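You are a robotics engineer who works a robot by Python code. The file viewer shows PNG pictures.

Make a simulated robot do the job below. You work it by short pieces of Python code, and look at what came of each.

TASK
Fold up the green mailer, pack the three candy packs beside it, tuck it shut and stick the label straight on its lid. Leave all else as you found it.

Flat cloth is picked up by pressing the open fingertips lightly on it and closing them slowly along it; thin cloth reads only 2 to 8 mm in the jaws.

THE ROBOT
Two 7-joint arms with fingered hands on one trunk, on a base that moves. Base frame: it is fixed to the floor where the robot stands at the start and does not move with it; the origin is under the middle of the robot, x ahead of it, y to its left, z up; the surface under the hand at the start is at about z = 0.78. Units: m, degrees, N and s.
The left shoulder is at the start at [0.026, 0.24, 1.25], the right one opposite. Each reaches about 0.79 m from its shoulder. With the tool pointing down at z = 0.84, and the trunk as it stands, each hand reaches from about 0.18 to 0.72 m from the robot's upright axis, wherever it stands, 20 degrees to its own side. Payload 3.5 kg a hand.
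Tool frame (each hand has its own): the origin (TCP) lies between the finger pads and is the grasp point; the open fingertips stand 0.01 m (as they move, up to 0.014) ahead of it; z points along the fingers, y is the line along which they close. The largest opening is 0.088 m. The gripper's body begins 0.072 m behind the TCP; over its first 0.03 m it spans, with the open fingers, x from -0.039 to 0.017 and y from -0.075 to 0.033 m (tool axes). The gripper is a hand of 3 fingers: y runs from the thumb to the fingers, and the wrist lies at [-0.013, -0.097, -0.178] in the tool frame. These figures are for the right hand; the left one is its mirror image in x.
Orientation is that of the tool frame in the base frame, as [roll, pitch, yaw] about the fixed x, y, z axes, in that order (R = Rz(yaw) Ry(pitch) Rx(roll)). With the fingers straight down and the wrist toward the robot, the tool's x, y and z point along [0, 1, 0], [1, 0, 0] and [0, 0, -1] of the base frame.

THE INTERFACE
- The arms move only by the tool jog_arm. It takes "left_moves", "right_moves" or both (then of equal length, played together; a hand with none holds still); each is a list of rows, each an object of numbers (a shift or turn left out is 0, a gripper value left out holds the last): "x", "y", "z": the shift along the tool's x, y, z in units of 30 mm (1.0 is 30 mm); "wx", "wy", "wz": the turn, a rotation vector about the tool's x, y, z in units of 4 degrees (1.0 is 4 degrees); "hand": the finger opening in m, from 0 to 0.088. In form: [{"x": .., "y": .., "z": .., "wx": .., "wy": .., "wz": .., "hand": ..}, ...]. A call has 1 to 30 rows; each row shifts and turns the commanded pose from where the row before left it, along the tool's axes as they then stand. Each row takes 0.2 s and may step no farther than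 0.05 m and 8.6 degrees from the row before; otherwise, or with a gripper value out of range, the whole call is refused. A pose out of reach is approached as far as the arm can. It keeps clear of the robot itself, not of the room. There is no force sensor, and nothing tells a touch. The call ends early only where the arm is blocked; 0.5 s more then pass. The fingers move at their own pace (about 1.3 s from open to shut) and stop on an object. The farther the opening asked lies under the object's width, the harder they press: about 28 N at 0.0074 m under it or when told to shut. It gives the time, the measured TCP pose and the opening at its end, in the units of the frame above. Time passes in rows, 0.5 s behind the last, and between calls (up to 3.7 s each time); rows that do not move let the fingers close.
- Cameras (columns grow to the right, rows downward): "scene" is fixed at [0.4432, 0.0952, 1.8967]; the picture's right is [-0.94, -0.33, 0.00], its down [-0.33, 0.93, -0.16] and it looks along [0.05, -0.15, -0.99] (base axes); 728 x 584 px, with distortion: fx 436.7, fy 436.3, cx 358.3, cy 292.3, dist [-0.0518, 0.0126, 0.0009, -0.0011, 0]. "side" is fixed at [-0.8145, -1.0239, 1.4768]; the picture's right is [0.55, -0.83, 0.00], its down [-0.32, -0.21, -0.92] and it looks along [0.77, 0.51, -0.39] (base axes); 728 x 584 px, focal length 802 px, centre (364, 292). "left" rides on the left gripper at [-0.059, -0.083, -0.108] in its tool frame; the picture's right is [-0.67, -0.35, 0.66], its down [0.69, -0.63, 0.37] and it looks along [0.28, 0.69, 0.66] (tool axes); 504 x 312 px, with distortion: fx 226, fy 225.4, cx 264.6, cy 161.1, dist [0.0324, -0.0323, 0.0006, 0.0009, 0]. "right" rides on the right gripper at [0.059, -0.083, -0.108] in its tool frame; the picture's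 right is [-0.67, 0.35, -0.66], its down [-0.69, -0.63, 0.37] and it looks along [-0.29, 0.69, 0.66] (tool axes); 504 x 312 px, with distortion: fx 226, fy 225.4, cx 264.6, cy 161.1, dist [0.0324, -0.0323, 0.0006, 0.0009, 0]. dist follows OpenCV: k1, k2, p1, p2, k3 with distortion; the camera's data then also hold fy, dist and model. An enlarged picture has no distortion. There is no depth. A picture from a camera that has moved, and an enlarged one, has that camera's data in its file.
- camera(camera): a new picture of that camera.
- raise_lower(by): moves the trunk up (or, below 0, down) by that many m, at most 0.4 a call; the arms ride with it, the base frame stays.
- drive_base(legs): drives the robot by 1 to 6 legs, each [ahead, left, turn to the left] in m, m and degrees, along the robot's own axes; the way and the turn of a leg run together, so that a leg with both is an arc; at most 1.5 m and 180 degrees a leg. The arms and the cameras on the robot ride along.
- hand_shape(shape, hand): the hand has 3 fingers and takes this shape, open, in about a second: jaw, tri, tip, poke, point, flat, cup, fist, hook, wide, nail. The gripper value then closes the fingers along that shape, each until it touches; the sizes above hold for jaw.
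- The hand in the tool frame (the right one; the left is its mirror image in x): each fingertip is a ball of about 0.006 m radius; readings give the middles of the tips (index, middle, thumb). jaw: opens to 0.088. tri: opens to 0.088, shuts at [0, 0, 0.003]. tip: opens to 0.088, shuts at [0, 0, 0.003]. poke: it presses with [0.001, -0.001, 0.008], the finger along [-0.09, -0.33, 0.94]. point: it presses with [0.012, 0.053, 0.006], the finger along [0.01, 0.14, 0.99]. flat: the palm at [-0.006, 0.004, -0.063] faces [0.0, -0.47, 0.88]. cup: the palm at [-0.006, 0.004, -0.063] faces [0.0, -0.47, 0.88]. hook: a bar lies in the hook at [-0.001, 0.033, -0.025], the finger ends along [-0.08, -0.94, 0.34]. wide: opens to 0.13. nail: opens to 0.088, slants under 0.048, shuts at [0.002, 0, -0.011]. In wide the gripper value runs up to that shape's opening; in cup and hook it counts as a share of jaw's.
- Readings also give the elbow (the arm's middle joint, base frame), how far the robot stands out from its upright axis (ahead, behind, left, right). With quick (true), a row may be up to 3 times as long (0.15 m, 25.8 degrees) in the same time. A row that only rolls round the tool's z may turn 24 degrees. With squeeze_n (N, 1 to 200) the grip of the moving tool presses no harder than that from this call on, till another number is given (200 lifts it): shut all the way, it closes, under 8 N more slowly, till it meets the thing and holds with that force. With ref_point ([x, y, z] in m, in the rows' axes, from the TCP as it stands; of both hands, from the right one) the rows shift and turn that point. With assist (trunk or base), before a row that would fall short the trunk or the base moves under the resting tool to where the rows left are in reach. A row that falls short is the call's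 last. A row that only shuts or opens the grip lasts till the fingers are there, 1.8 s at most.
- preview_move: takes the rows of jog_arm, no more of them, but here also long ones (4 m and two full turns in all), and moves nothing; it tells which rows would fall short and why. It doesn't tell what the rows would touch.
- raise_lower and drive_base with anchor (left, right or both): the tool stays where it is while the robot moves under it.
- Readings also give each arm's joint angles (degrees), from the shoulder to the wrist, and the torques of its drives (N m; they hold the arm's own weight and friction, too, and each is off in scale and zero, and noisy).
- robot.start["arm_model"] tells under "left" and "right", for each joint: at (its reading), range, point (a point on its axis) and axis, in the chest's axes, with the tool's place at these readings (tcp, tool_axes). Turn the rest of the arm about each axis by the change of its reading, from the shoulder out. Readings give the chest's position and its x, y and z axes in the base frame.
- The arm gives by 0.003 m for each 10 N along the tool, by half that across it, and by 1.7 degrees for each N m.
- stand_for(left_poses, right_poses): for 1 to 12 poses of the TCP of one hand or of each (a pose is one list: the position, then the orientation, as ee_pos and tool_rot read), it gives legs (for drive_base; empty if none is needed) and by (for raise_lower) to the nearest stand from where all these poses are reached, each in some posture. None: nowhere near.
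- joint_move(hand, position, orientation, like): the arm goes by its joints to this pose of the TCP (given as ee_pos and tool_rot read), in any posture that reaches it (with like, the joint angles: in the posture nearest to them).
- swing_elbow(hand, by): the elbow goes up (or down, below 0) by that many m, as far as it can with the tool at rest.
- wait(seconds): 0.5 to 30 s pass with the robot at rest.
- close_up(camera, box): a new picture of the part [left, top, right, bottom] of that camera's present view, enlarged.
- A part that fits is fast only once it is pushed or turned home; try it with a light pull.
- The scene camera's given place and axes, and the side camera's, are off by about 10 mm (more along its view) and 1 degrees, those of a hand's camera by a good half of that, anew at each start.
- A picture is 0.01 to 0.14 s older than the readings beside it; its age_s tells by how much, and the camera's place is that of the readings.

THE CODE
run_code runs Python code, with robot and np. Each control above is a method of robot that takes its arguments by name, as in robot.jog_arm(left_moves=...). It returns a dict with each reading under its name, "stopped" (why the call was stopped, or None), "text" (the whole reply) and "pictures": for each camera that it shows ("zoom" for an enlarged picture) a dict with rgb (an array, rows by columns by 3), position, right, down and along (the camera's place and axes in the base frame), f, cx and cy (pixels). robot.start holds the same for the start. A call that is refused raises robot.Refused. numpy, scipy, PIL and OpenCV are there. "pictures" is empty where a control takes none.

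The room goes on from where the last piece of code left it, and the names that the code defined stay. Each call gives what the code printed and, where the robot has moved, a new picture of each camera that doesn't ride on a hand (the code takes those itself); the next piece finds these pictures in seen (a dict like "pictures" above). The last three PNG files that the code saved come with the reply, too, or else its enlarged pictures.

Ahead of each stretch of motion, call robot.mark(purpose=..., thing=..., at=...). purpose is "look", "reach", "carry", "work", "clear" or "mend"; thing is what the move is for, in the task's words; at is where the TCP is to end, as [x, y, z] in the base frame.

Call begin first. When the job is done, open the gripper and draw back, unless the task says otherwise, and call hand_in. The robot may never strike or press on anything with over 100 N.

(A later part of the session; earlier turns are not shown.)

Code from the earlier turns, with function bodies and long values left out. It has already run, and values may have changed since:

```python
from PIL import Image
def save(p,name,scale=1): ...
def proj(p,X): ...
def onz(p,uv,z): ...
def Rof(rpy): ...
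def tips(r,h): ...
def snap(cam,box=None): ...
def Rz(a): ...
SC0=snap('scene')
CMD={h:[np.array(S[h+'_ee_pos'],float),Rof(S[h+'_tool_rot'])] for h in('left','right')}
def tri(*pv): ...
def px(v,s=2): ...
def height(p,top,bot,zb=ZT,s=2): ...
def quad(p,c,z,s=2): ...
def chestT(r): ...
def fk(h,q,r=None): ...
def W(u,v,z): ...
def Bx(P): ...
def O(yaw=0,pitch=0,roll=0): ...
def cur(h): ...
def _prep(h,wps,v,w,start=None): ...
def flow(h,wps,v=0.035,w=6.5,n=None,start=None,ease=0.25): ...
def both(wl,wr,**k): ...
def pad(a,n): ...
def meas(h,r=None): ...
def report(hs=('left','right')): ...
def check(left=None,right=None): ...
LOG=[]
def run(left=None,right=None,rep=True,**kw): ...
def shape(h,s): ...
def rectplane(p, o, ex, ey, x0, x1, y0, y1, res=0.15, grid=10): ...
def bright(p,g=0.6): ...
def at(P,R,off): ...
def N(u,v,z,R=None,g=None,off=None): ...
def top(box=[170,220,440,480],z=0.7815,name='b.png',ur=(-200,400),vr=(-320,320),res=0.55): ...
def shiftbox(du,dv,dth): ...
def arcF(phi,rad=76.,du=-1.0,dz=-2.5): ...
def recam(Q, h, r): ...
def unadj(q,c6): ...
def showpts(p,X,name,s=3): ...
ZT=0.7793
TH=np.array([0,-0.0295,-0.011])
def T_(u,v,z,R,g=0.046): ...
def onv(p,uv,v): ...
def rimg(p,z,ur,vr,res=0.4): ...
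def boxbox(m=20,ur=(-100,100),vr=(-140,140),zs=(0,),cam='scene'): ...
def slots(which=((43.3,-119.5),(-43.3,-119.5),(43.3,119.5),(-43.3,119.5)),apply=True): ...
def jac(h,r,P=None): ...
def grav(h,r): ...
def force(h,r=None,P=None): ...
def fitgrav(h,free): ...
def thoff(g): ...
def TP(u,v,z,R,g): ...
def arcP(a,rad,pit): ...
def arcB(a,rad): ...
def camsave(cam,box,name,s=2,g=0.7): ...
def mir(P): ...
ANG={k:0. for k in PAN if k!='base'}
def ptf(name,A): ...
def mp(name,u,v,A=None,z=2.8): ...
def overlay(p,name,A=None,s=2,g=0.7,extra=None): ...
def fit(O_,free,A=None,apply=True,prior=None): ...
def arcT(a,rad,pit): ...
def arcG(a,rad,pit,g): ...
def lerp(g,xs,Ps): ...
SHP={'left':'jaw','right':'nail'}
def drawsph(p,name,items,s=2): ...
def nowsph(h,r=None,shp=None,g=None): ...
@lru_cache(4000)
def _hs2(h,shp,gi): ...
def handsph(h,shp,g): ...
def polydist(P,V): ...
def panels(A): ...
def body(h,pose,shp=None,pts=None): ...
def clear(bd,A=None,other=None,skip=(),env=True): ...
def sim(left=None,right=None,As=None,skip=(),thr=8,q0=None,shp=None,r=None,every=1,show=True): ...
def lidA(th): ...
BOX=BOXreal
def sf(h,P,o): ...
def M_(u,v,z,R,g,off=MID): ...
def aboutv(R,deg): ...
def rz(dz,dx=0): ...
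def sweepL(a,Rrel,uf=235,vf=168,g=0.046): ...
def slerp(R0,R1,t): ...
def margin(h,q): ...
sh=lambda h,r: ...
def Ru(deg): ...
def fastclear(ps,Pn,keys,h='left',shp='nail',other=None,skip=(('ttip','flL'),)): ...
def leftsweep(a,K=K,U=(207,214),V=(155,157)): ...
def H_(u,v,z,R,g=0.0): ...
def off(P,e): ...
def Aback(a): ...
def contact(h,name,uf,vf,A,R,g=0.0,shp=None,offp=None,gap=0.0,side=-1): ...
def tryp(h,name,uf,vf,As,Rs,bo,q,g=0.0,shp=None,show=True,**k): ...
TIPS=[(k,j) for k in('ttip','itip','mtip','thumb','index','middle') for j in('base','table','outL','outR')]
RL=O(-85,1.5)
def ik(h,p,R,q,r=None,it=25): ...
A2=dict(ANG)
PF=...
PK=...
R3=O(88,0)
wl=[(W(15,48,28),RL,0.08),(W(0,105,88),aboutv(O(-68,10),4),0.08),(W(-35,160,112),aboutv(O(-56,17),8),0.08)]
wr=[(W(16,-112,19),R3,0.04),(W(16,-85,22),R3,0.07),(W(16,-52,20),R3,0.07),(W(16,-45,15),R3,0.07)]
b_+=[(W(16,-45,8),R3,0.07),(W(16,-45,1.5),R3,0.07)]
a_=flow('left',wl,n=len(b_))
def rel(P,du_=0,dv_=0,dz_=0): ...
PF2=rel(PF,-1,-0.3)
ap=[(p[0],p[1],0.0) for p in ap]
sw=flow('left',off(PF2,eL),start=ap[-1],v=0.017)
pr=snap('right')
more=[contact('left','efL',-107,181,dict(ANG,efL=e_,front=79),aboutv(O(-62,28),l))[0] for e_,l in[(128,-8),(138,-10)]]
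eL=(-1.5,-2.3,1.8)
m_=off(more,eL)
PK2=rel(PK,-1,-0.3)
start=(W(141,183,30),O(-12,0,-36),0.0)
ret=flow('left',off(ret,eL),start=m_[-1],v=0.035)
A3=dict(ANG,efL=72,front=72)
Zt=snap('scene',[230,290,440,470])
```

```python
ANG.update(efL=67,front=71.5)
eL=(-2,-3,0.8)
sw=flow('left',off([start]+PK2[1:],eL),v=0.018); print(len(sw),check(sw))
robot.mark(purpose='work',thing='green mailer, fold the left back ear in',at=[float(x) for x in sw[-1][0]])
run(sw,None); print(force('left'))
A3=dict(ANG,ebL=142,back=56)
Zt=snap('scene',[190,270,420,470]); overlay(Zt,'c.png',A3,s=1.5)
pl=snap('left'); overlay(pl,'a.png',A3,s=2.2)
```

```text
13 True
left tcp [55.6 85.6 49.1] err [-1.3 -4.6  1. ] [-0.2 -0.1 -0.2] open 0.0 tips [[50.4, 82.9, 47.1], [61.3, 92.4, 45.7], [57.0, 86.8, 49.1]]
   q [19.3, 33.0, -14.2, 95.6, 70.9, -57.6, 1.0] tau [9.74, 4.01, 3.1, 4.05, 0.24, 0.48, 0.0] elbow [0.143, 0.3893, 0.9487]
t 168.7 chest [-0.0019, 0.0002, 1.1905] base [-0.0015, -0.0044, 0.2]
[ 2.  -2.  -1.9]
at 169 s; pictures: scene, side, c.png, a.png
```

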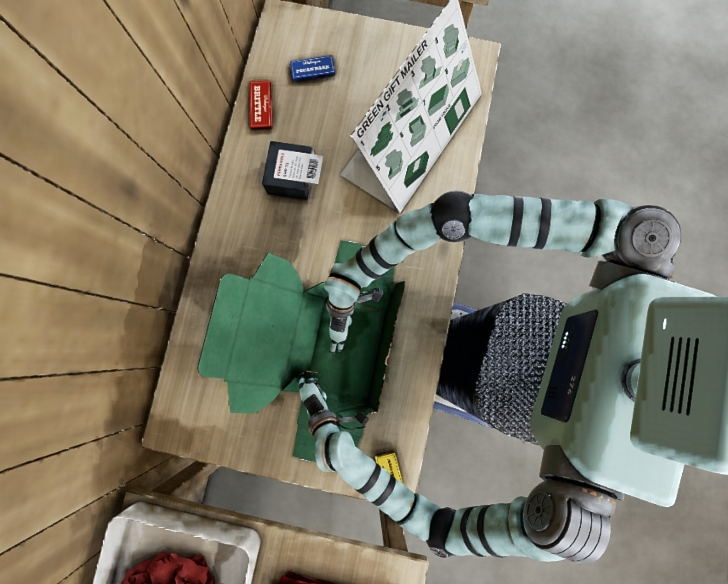

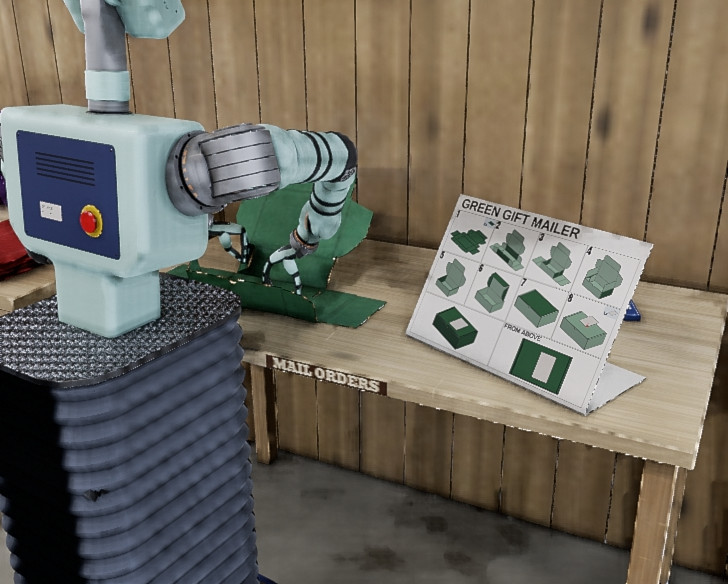

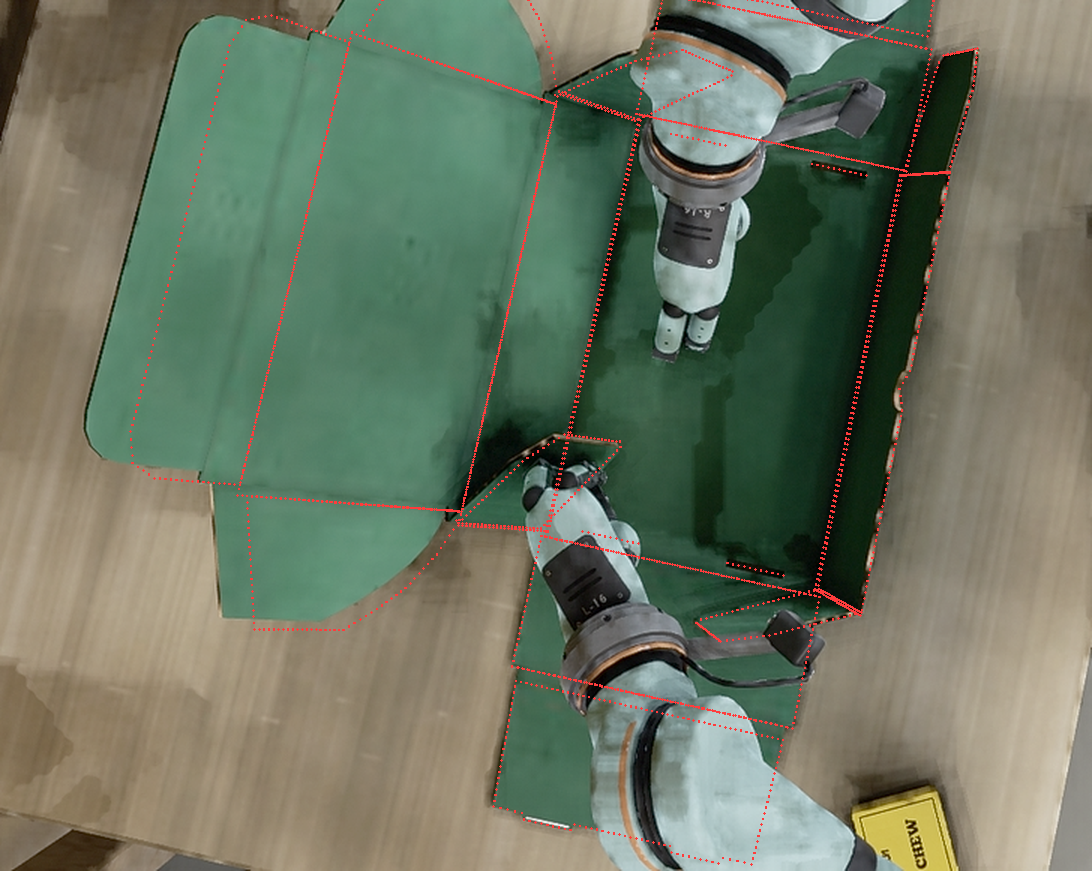

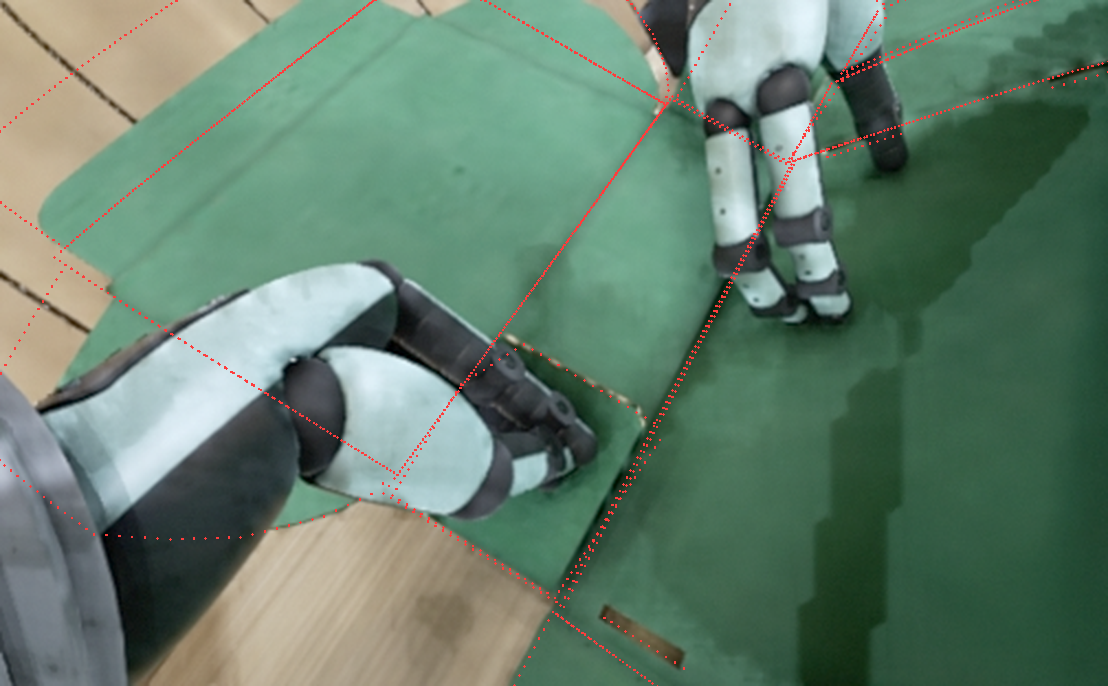

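```python
c_old=np.array([0.50189127,0.10513838,0.7793]); Ro=Rz(7.39)
for x in LOG[:32]:
    s='%.1f '%x['time_s']
    for h in('left','right'):
        t=(tips(x,h)-c_old)@Ro*1000; R=Rof(x[h+'_tool_rot'])
        s+='%s %s g%.3f th %s p%.0f | '%(h[0],x[h+'_shape'],x[h+'_gripper_width'],np.round(t[2]).astype(int).tolist(),np.degrees(np.arcsin(R[2,1])))
    print(s)
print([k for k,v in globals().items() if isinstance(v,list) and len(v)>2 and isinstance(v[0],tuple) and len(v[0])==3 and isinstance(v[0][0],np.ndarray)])
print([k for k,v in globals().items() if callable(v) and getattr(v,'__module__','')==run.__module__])
```

```text
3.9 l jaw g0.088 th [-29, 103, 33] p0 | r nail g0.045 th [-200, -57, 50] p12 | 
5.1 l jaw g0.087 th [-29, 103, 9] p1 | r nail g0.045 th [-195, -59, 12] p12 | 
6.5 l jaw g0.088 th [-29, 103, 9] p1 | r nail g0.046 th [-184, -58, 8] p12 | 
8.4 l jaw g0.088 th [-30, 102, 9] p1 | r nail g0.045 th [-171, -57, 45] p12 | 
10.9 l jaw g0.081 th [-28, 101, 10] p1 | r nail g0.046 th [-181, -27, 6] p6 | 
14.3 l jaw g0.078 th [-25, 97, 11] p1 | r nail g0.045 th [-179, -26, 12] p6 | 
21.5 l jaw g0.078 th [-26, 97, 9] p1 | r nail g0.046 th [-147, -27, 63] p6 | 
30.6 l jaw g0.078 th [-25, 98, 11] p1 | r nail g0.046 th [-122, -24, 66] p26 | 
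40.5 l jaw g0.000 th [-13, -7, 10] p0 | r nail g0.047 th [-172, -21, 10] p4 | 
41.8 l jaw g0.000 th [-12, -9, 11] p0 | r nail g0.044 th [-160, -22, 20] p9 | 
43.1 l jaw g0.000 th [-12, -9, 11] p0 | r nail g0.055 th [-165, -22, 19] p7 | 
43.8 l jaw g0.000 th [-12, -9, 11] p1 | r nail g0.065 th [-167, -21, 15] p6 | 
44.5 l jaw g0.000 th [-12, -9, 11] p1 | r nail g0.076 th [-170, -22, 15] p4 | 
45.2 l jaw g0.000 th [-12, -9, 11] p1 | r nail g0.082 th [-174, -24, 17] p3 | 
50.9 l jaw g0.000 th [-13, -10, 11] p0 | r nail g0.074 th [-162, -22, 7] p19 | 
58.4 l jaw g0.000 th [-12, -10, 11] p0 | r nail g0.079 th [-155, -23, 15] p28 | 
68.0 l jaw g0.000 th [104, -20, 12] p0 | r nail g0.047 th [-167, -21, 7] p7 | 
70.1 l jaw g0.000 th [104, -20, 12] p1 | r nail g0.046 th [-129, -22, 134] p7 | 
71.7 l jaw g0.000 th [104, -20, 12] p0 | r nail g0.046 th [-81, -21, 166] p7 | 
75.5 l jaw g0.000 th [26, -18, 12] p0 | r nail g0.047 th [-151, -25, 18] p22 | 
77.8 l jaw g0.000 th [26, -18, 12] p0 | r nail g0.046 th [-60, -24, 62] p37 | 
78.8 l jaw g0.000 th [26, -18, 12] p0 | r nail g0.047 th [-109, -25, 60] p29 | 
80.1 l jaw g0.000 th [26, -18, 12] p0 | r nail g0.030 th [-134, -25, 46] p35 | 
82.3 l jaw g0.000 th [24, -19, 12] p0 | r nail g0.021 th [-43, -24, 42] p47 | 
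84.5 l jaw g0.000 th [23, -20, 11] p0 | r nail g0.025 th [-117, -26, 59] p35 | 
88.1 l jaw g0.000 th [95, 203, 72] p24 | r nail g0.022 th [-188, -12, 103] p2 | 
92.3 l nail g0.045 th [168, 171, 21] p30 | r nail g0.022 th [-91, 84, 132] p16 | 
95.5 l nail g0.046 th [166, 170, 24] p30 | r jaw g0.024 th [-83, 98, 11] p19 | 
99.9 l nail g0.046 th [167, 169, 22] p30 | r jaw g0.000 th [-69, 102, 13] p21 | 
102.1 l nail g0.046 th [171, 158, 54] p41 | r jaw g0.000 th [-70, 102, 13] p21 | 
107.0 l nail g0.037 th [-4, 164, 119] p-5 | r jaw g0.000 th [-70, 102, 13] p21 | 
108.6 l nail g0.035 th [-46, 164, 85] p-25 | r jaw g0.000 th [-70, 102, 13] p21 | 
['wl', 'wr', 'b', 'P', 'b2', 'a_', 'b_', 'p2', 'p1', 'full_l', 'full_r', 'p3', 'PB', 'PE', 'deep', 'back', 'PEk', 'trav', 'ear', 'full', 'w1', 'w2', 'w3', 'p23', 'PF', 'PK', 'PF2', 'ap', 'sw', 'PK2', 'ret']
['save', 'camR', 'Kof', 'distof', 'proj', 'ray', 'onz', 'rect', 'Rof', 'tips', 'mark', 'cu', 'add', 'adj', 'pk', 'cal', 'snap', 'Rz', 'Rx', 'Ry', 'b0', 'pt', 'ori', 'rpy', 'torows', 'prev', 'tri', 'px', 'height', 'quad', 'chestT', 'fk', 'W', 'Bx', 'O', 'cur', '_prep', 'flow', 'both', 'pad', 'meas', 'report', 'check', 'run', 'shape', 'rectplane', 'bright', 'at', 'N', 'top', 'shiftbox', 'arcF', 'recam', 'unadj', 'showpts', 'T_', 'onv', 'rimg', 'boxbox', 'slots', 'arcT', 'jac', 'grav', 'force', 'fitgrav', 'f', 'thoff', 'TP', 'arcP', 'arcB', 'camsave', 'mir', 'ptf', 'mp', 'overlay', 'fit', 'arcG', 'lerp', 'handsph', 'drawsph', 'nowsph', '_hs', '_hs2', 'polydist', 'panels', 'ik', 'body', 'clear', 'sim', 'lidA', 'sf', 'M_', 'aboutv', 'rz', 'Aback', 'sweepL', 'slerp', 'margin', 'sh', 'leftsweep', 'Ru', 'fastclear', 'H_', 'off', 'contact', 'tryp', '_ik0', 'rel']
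at 169 s; pictures: none, as the robot has not moved
```

```python
c0=cur('left'); nd=Rz(BOX['th'])@(np.array([0.56,-0.67,-0.49])+0.25*np.array([-0.656,0,-0.755]))
m_=[(c0[0]+s*nd,c0[1],0.0) for s in(0.006,0.011)]
R7=O(-90,7)
ret=[(W(54,88,48),O(-42,14,-10),0.0),(W(44,112,54),O(-48,13,-12),0.0),(W(40,140,56),O(-56,12,-12),0.0),(W(36,180,60),O(-68,10,-9),0.0),(W(16,252,62),O(-86,7,-2),0.0)]
ret=flow('left',off(ret,(-1.5,-3.5,1)),start=m_[-1],v=0.035)
print(len(ret),check(m_+ret)); sim(ret,None,dict(ANG,ebL=76,back=48),skip=[('r','*','*')],thr=12)
robot.mark(purpose='work',thing='green mailer, fold the left back ear in',at=[float(x) for x in m_[-1][0]])
run(m_,None,rep=False)
robot.mark(purpose='reach',thing='green mailer, left side wall',at=[float(x) for x in T_(10,294,5.5,R7)[0]])
run(ret,None,rep=False); shape('left','nail'); SHP['left']='nail'
report()
A3=dict(ANG,ebL=76,back=48)
Zt=snap('scene',[190,290,420,490]); overlay(Zt,'c.png',A3,s=1.5)
pl=snap('left'); overlay(pl,'a.png',A3,s=2.2)
```

```text
10 True
1  L thumb/ebL:6
2  L thumb/ebL:-6
3  L itip/ebL:-5
4  L index/ebL:5
{'left': [27.0, 51.0, -12.0, 71.0, 128.0, -101.0, -50.0], 'right': [89.0, 9.0, -125.0, 48.0, -13.0, 39.0, 80.0]}
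[[-0.0008, 0.048, 0.0029], [0.0075, -0.0039, -0.0394], [0.0009, -0.0427, 0.003]] 0.0812
left tcp [ 14.6 253.7  61.9] err [-2.9 -1.8  0.9] [-0.2 -0.1 -0.4] open 0.0812 tips [[16.9, 205.7, 65.1], [22.8, 263.0, 100.2], [12.6, 295.6, 53.5]]
   q [26.4, 51.7, -11.8, 72.8, 128.0, -100.1, -49.4] tau [10.13, 8.81, 4.37, 2.76, 0.48, 0.22, 0.0] elbow [0.1688, 0.4589, 1.0205]
right tcp [ 18.8 -46.1  12.3] err [ 1.8 -1.4 10.8] [ 0.9 -0.6 -0.1] open 0.0699 tips [[16.6, -4.8, 10.4], [28.9, -4.2, 11.2], [16.3, -87.7, 8.6]]
   q [91.2, 11.8, -123.6, 53.5, -12.5, 35.9, 80.0] tau [4.97, -1.63, -1.46, 0.23, -0.85, -0.91, 0.01] elbow [0.3549, -0.1865, 1.1497]
t 173.3 chest [-0.0017, 0.0006, 1.1905] base [-0.0015, -0.0044, 0.2]
at 174 s; pictures: scene, side, c.png, a.png
```

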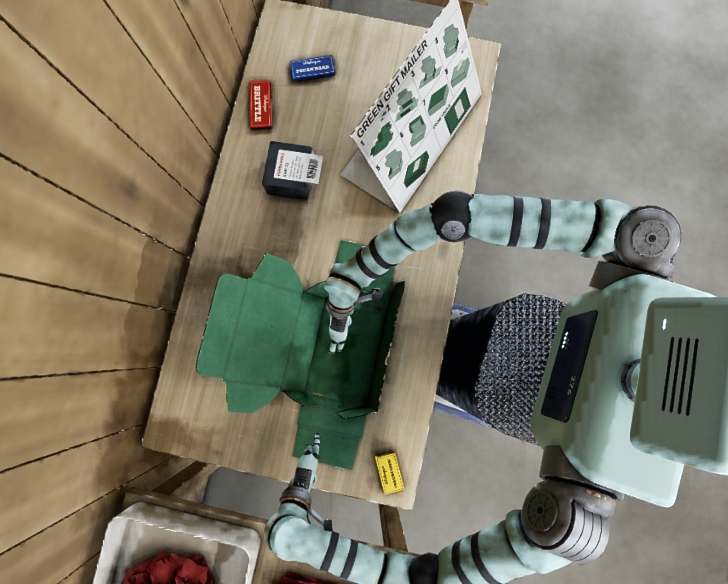

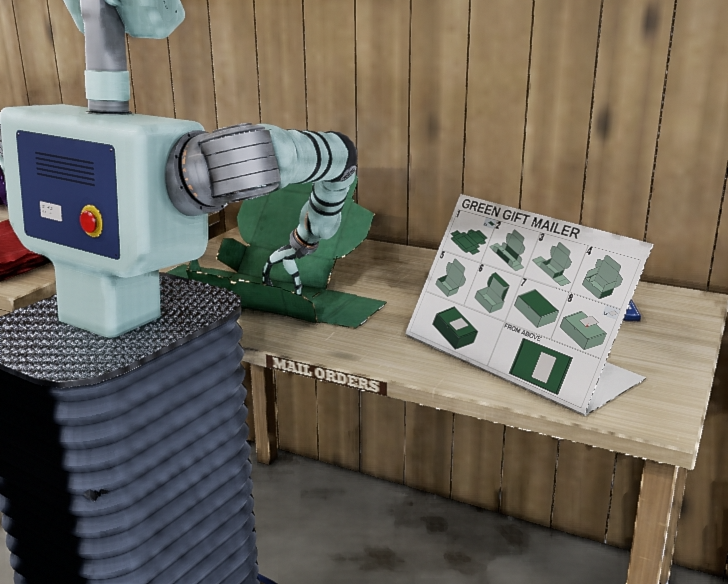

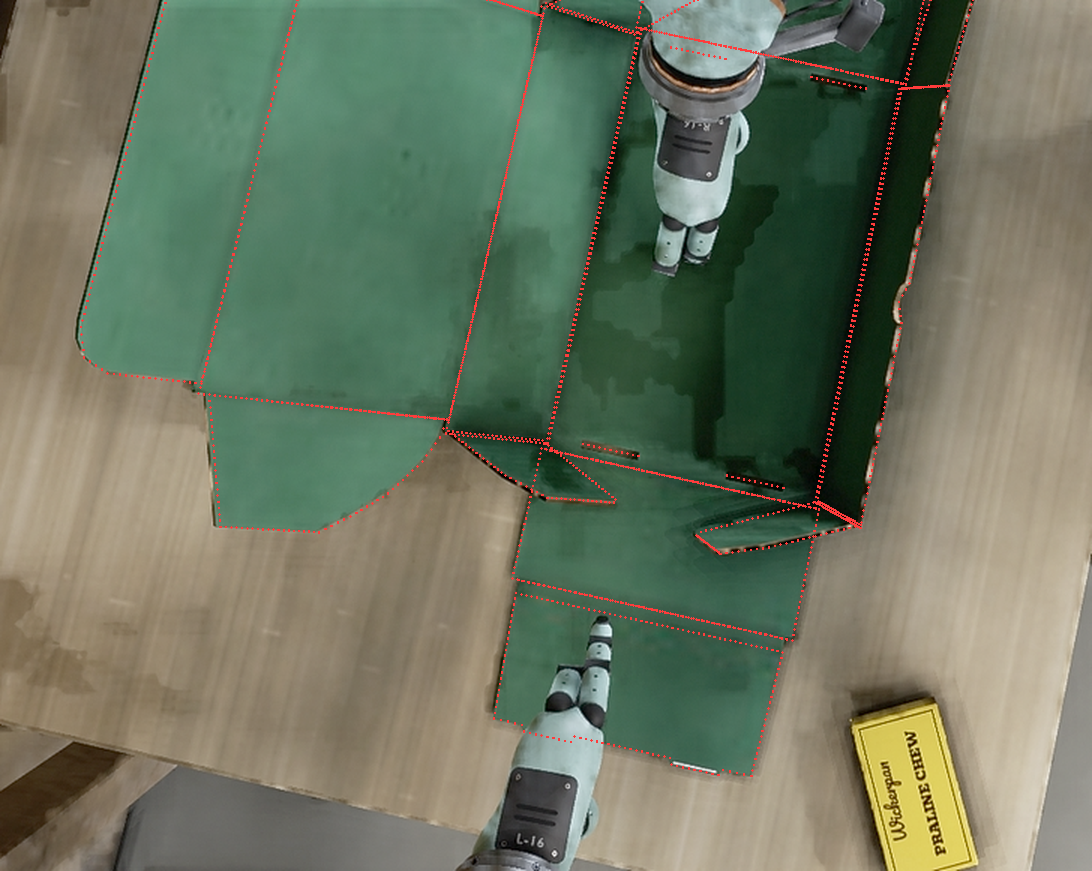

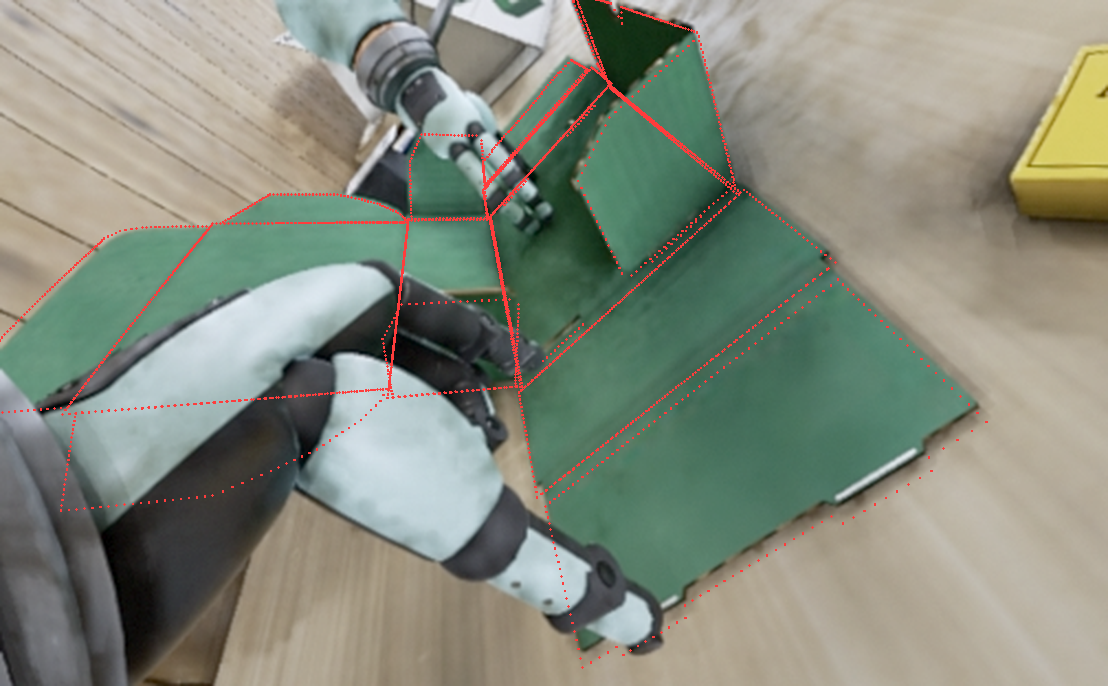

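```python
ANG.update(back=47.5,ebL=75.5,efL=67)
print(np.round(Bx(onz(pl,px([(700,585),(800,520),(975,405)],2.2),ZT+0.0028)),1))
eL=(-2.5,-2,0.9)
P=[T_(10,291,52,R7),T_(10,292,38,R7),T_(10,292.5,24,R7),T_(10,292.5,13,R7),T_(10,292.5,7.5,R7),T_(10,292,5.3,R7)]
P=off(P,eL); print(check(P))
run(P,None); print(force('left'))
pl=snap('left',[180,130,420,312]); overlay(pl,'a.png',ANG,s=1.6)
```

```text
[[ 20.  277.8   2.8]
 [-19.5 277.    2.8]
 [-76.9 275.3   2.8]]
True
left tcp [ 11.5 259.5  -0.3] err [-1.  -3.9  2.6] [ 0.  -0.2 -0.1] open 0.045 tips [[10.8, 232.0, 13.0], [18.4, 267.5, 38.9], [11.3, 288.7, 7.5]]
   q [26.6, 45.7, -11.9, 61.9, 123.5, -99.9, -63.0] tau [7.9, 7.66, 2.23, 1.87, -0.37, 0.07, -0.07] elbow [0.1756, 0.4382, 1.0031]
t 175.5 chest [-0.0026, 0.0002, 1.1907] base [-0.0015, -0.0044, 0.2]
[ 1.6 -0.1 -7.6]
at 175 s; pictures: scene, side, a.png
```

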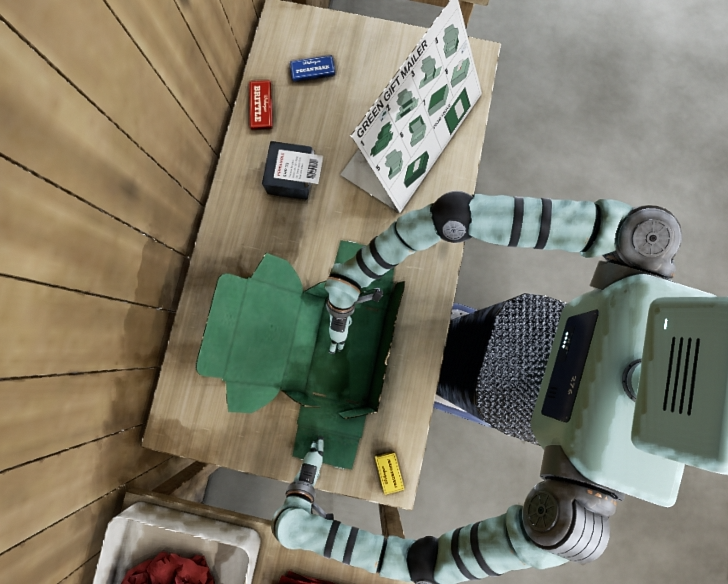

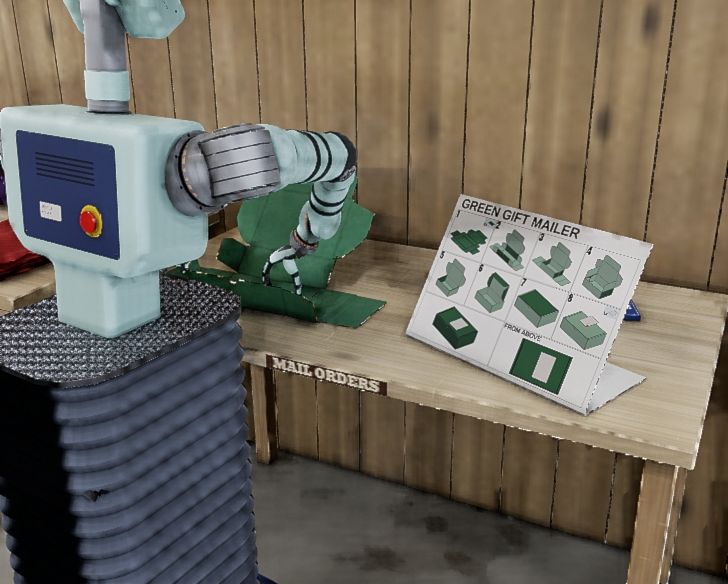

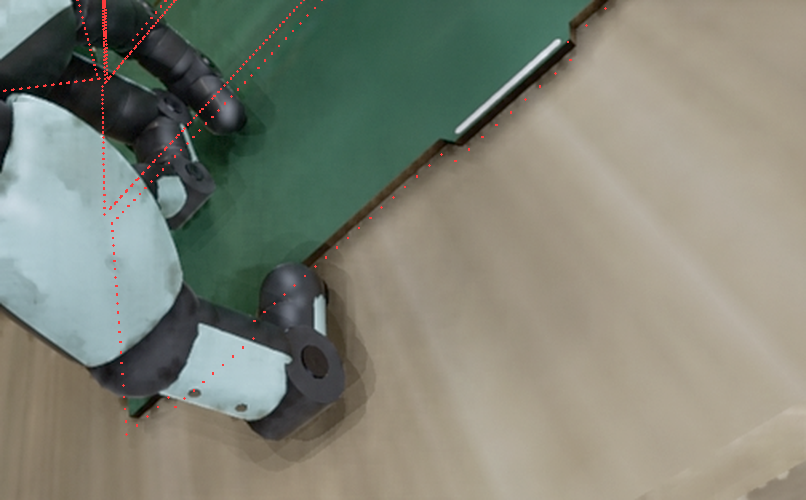

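```python
E=Bx(onz(pl,px([(310,257),(438,142),(585,12)],1.6),ZT+0.0028)); print(np.round(E,1))
pm=meas('left'); thm=Bx(pm[0]+pm[1]@TH); thc=Bx(CMD['left'][0]+CMD['left'][1]@TH); print(thm,thc)
gap=thm[1]-E[0,1]-7.5; print('gap',gap)
vc=thc[1]-gap   # commanded v at first contact
def arcS(c,rad,sg=1,R=None,u0=12.5,dvv=0.0):
    return T_(u0,sg*(127+rad*np.cos(np.radians(c))+7.5+dvv),6.9+rad*np.sin(np.radians(c)),R if R is not None else R7)
dvv=vc-(280.6+7.5); print('vc',vc,'dvv',dvv)
P=[T_(12.5,vc,4.6,R7),T_(12.5,vc-3.5,4.6,R7),T_(12.5,vc-6,4.8,R7)]
P+=[arcS(c,r_,dvv=dvv) for c,r_ in[(0.3,147.6),(2,147.6),(5,147.4),(9,147),(14,146.5),(20,146),(27,145.5)]]
print([np.round(Bx(p[0]+p[1]@TH)[1:],1).tolist() for p in P])
robot.mark(purpose='work',thing='green mailer, raise the left side wall',at=[float(x) for x in P[-1][0]])
run(P,None); print(force('left'),force('right'))
A3=dict(ANG,outL=18,topL=9,inL=9)
pl=snap('left'); overlay(pl,'a.png',A3,s=2.2)
```

```text
[[  8.7 277.8   2.8]
 [-28.8 277.8   2.8]
 [-64.7 278.2   2.8]]
[ 11.52670894 290.08792535   7.02281742] [ 12.5 294.    4.4]
gap 4.7646680894415
vc 289.23533191055856 dvv 1.1353319105585342
[[289.2, 4.6], [285.7, 4.6], [283.2, 4.8], [283.2, 7.7], [283.1, 12.1], [282.5, 19.7], [280.8, 29.9], [277.8, 42.3], [272.8, 56.8], [265.3, 73.0]]
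left tcp [ 11.1 230.9  65.7] err [-1.4 -3.7  0.1] [-0.1 -0.1 -0.1] open 0.0443 tips [[10.4, 203.5, 79.1], [18.1, 239.0, 104.9], [11.4, 259.2, 74.5]]
   q [26.2, 51.2, -12.7, 77.1, 127.0, -99.6, -49.4] tau [9.75, 8.23, 4.78, 2.53, 0.49, 0.15, -0.03] elbow [0.1697, 0.4605, 1.0231]
t 178.0 chest [-0.0011, 0.0003, 1.1902] base [-0.0015, -0.0045, 0.2]
[ 0.1 -0.3 -0.9] [  0.6  -0.3 -24.7]
at 178 s; pictures: scene, side, a.png
```

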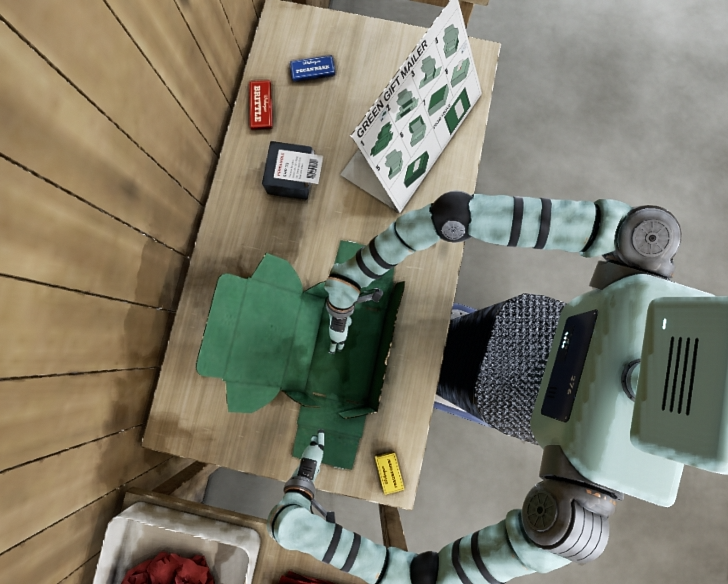

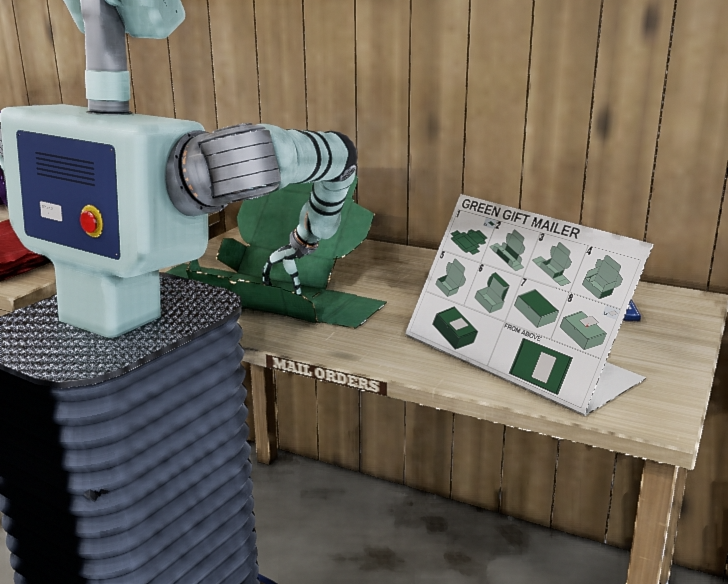

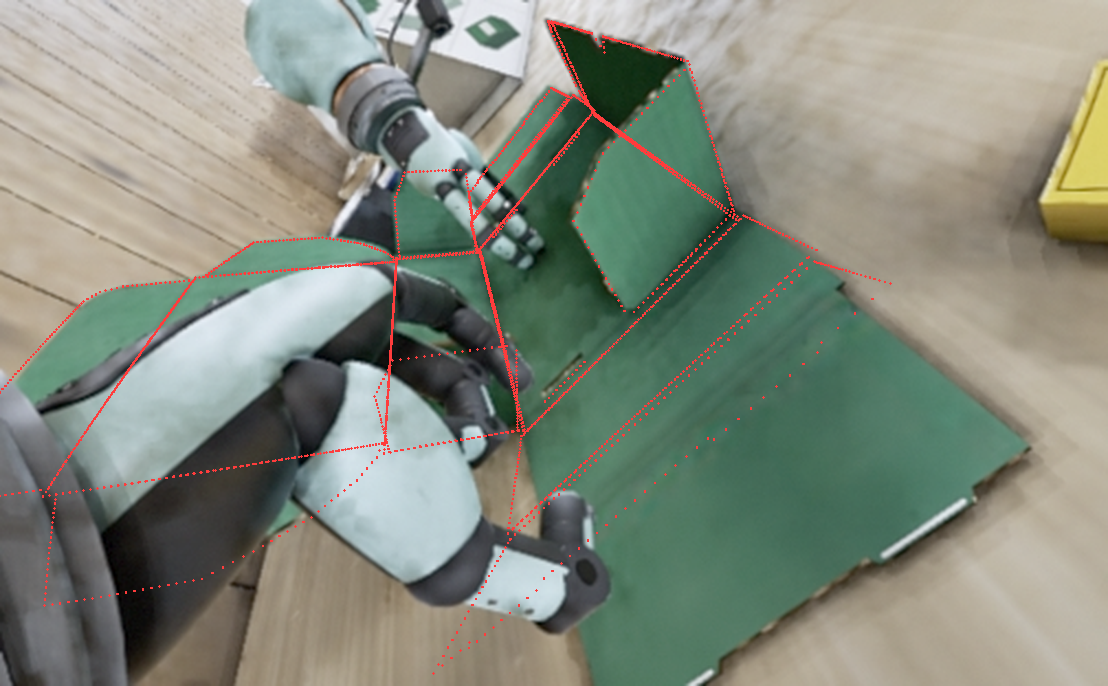

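```python
Zl=snap('scene',[285,400,375,480]); overlay(Zl,'b.png',ANG,s=1.4)
obs=[(pl,2.2,(1028,448),('inL',-75.6,280.6)),(pl,2.2,(843,284),('outL',-83,202.5)),(pl,2.2,(738,216),('outL',-83,127)),(pl,2.2,(876,561),('inL',-29.5,284))]
fit(obs,['outL','inL','dv','du'],dict(ANG,dv=0,du=0),apply=False)
print(np.round(Bx(onz(pl,px([(1028,448),(843,284),(876,561),(760,632)],2.2),ZT+0.0028)),1))
print(slots(which=((43.3,119.5),(-43.3,119.5),(-43.3,-119.5)),apply=False))
pz=snap('left',[380,150,504,270]); save(bright(pz,0.7),'a.png',1.2)
```

```text
{'outL': (1.0, 0.8), 'inL': (2.5, 1.3), 'dv': (-3.5, 0.6), 'du': (-0.2, 0.2)} res mm [1.2, 0.1, 2.2, 1.9]
[[-77.  275.5   2.8]
 [-83.4 197.8   2.8]
 [-29.9 277.3   2.8]
 [ 10.  275.8   2.8]]
(43.3, 119.5) [ 43.5 119.8] 33.2 4.4 True
(-43.3, 119.5) [-43.1 119.5] 33.2 6.4 True
(-43.3, -119.5) [ -43.5 -119.1] 33.2 5.2 True
shift [0.  0.2] -0.08
(array([0.01248804, 0.19665318]), np.float64(-0.07791070636186166))
at 178 s; pictures: b.png, a.png
```

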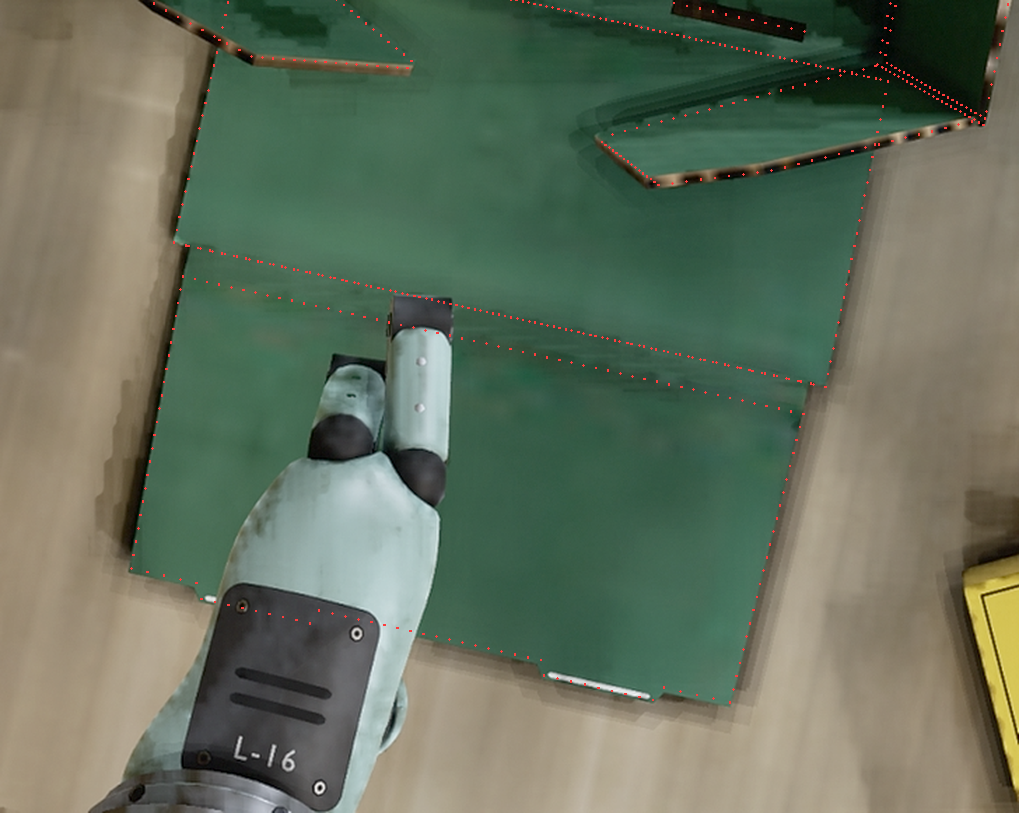

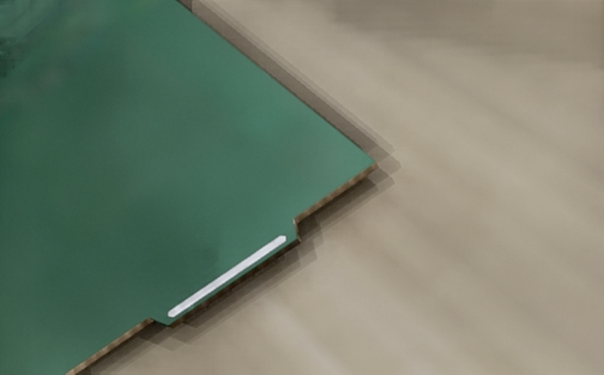

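```python
uv=proj(pr,[W(75.6,280.6,2.8),W(83,202,2.8),W(0,280.6,2.8)]); print(uv)
prn=snap('right')
def crop(p,box,name,s=7):
    overlay(p,'t.png',ANG,s=s); im=Image.open('t.png').crop([b*s for b in box]); return im
box=[290,35,365,125]
a=crop(pr,box,'x'); b=crop(prn,box,'x'); im=Image.new('RGB',(a.width*2,a.height)); im.paste(a,(0,0)); im.paste(b,(a.width,0)); im.save('a.png')
import os; os.remove('t.png')
```

```text
[[343.12469802  74.20491948]
 [341.44618469  99.47184996]
 [315.47238299  36.49734232]]
at 178 s; pictures: a.png
```

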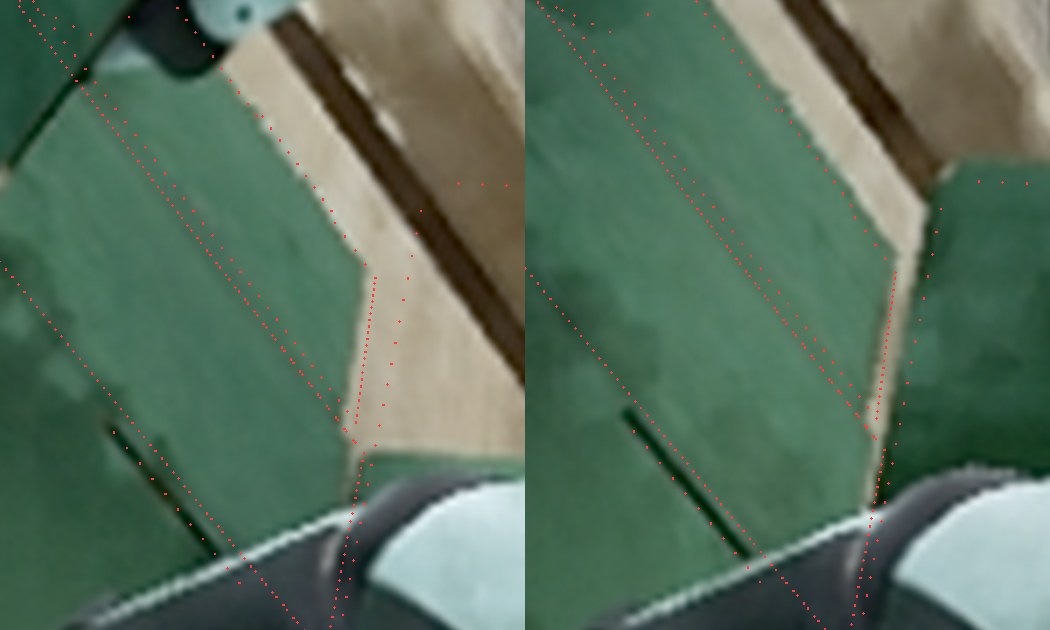

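```python
print(np.round(onz(SC0,[(255,537),(135,505),(258,580)],0.9),3),np.round(onz(SC0,[(255,537),(135,505)],0.8),3))
R10=O(-90,10)
dn=flow('left',[T_(12.5,284,48,O(-90,8)),T_(12.5,295,22,R10),T_(12.5,294,9,R10)],v=0.022)+[T_(12.5,292,5.0,R10)]
fd=[T_(12.5,288,5.0,R10),T_(12.5,285,5.0,R10),T_(12.5,283,5.2,R10)]
lf=[T_(12.5,282.8,9,O(-90,13)),T_(12.5,282.4,15,O(-90,18)),T_(12.5,281.5,22,O(-90,24))]
print(check(dn+fd+lf))
robot.mark(purpose='mend',thing='green mailer, left side wall (catch its edge again)',at=[float(x) for x in lf[-1][0]])
run(dn+fd+lf,None); print(force('left'),force('right'))
A3=dict(ANG,outL=2,topL=5,inL=5)
pl=snap('left',[180,110,440,312]); overlay(pl,'a.png',A3,s=1.6)
```

```text
[[0.526 0.551 0.9  ]
 [0.803 0.579 0.9  ]
 [0.489 0.633 0.9  ]] [[0.535 0.597 0.8  ]
 [0.839 0.627 0.8  ]]
True
left tcp [ 12.1 250.3  23.8] err [-0.4  0.3 -0.1] [ 0.1 -0.1 -0.1] open 0.0455 tips [[11.4, 227.9, 44.6], [19.1, 269.4, 59.0], [11.3, 282.2, 22.0]]
   q [28.0, 44.2, -7.7, 52.8, 141.5, -109.5, -66.7] tau [11.5, 4.96, 1.9, 4.38, 1.38, 0.57, 0.1] elbow [0.1846, 0.4302, 0.9987]
t 180.7 chest [-0.0021, 0.0025, 1.1905] base [-0.0015, -0.0044, 0.2]
[-0.  -8.2 -1.3] [  0.5   1.7 -25. ]
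at 181 s; pictures: scene, side, a.png
```

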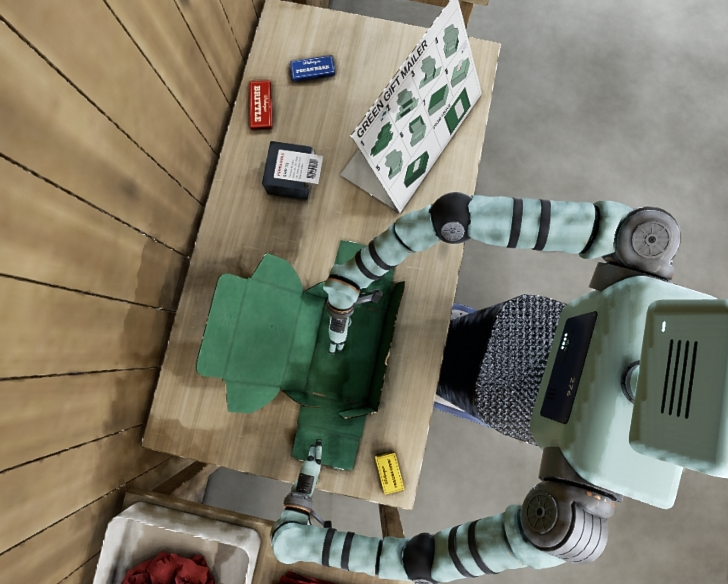

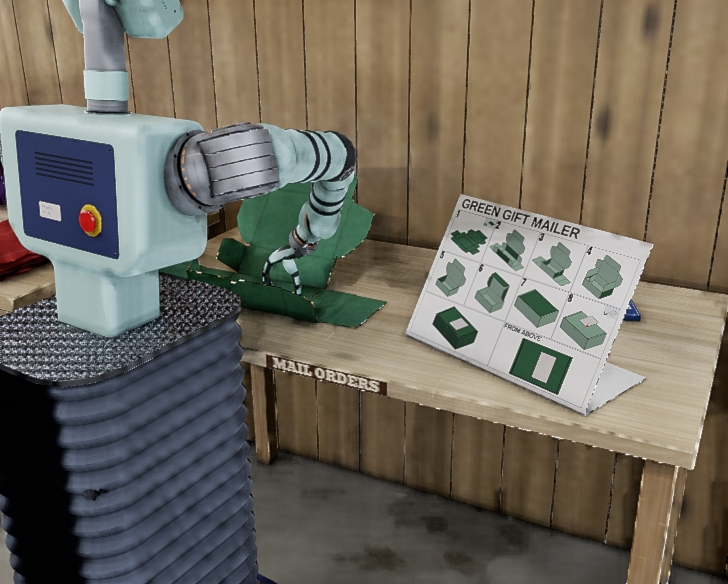

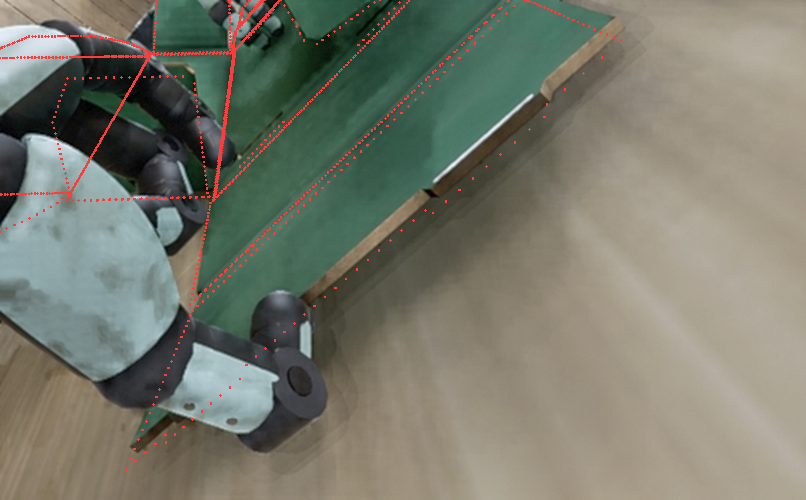

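```python
def arcS(c,s,pit,sg=1,u0=12.5,R0_=162.2):
    rad=R0_-s; return T_(u0,sg*(127+rad*np.cos(np.radians(c))),1.4+rad*np.sin(np.radians(c)),O(-90*sg,pit))
P=[arcS(*k) for k in[(10,7.3,27),(14,9,30),(19,11.3,32),(25,13.6,32),(32,15.6,31),(40,17.6,29),(47,19,27)]]
print(check(P))
robot.mark(purpose='work',thing='green mailer, raise the left side wall',at=[float(x) for x in P[-1][0]])
run(P,None); print(force('left'),force('right'))
A3=dict(ANG,outL=40,topL=9,inL=9)
pl=snap('left'); overlay(pl,'a.png',A3,s=2.2)
prn=snap('right'); overlay(prn,'b.png',A3,s=2.2)
```

```text
True
left tcp [ 12.1 192.1 110.4] err [-0.4 -1.3  0.7] [-0.1  0.1 -0.3] open 0.0457 tips [[11.4, 170.9, 132.4], [19.3, 213.1, 144.4], [11.8, 224.7, 106.1]]
   q [25.5, 47.4, -7.1, 75.0, 143.3, -102.3, -51.3] tau [9.73, 7.08, 3.89, 3.28, 0.75, 0.3, -0.01] elbow [0.168, 0.4452, 1.0046]
t 182.6 chest [-0.0001, 0.0005, 1.1909] base [-0.0015, -0.0044, 0.2]
[-0.2 -2.6 -1.4] [  1.3   1.2 -25.4]
at 183 s; pictures: scene, side, a.png, b.png
```

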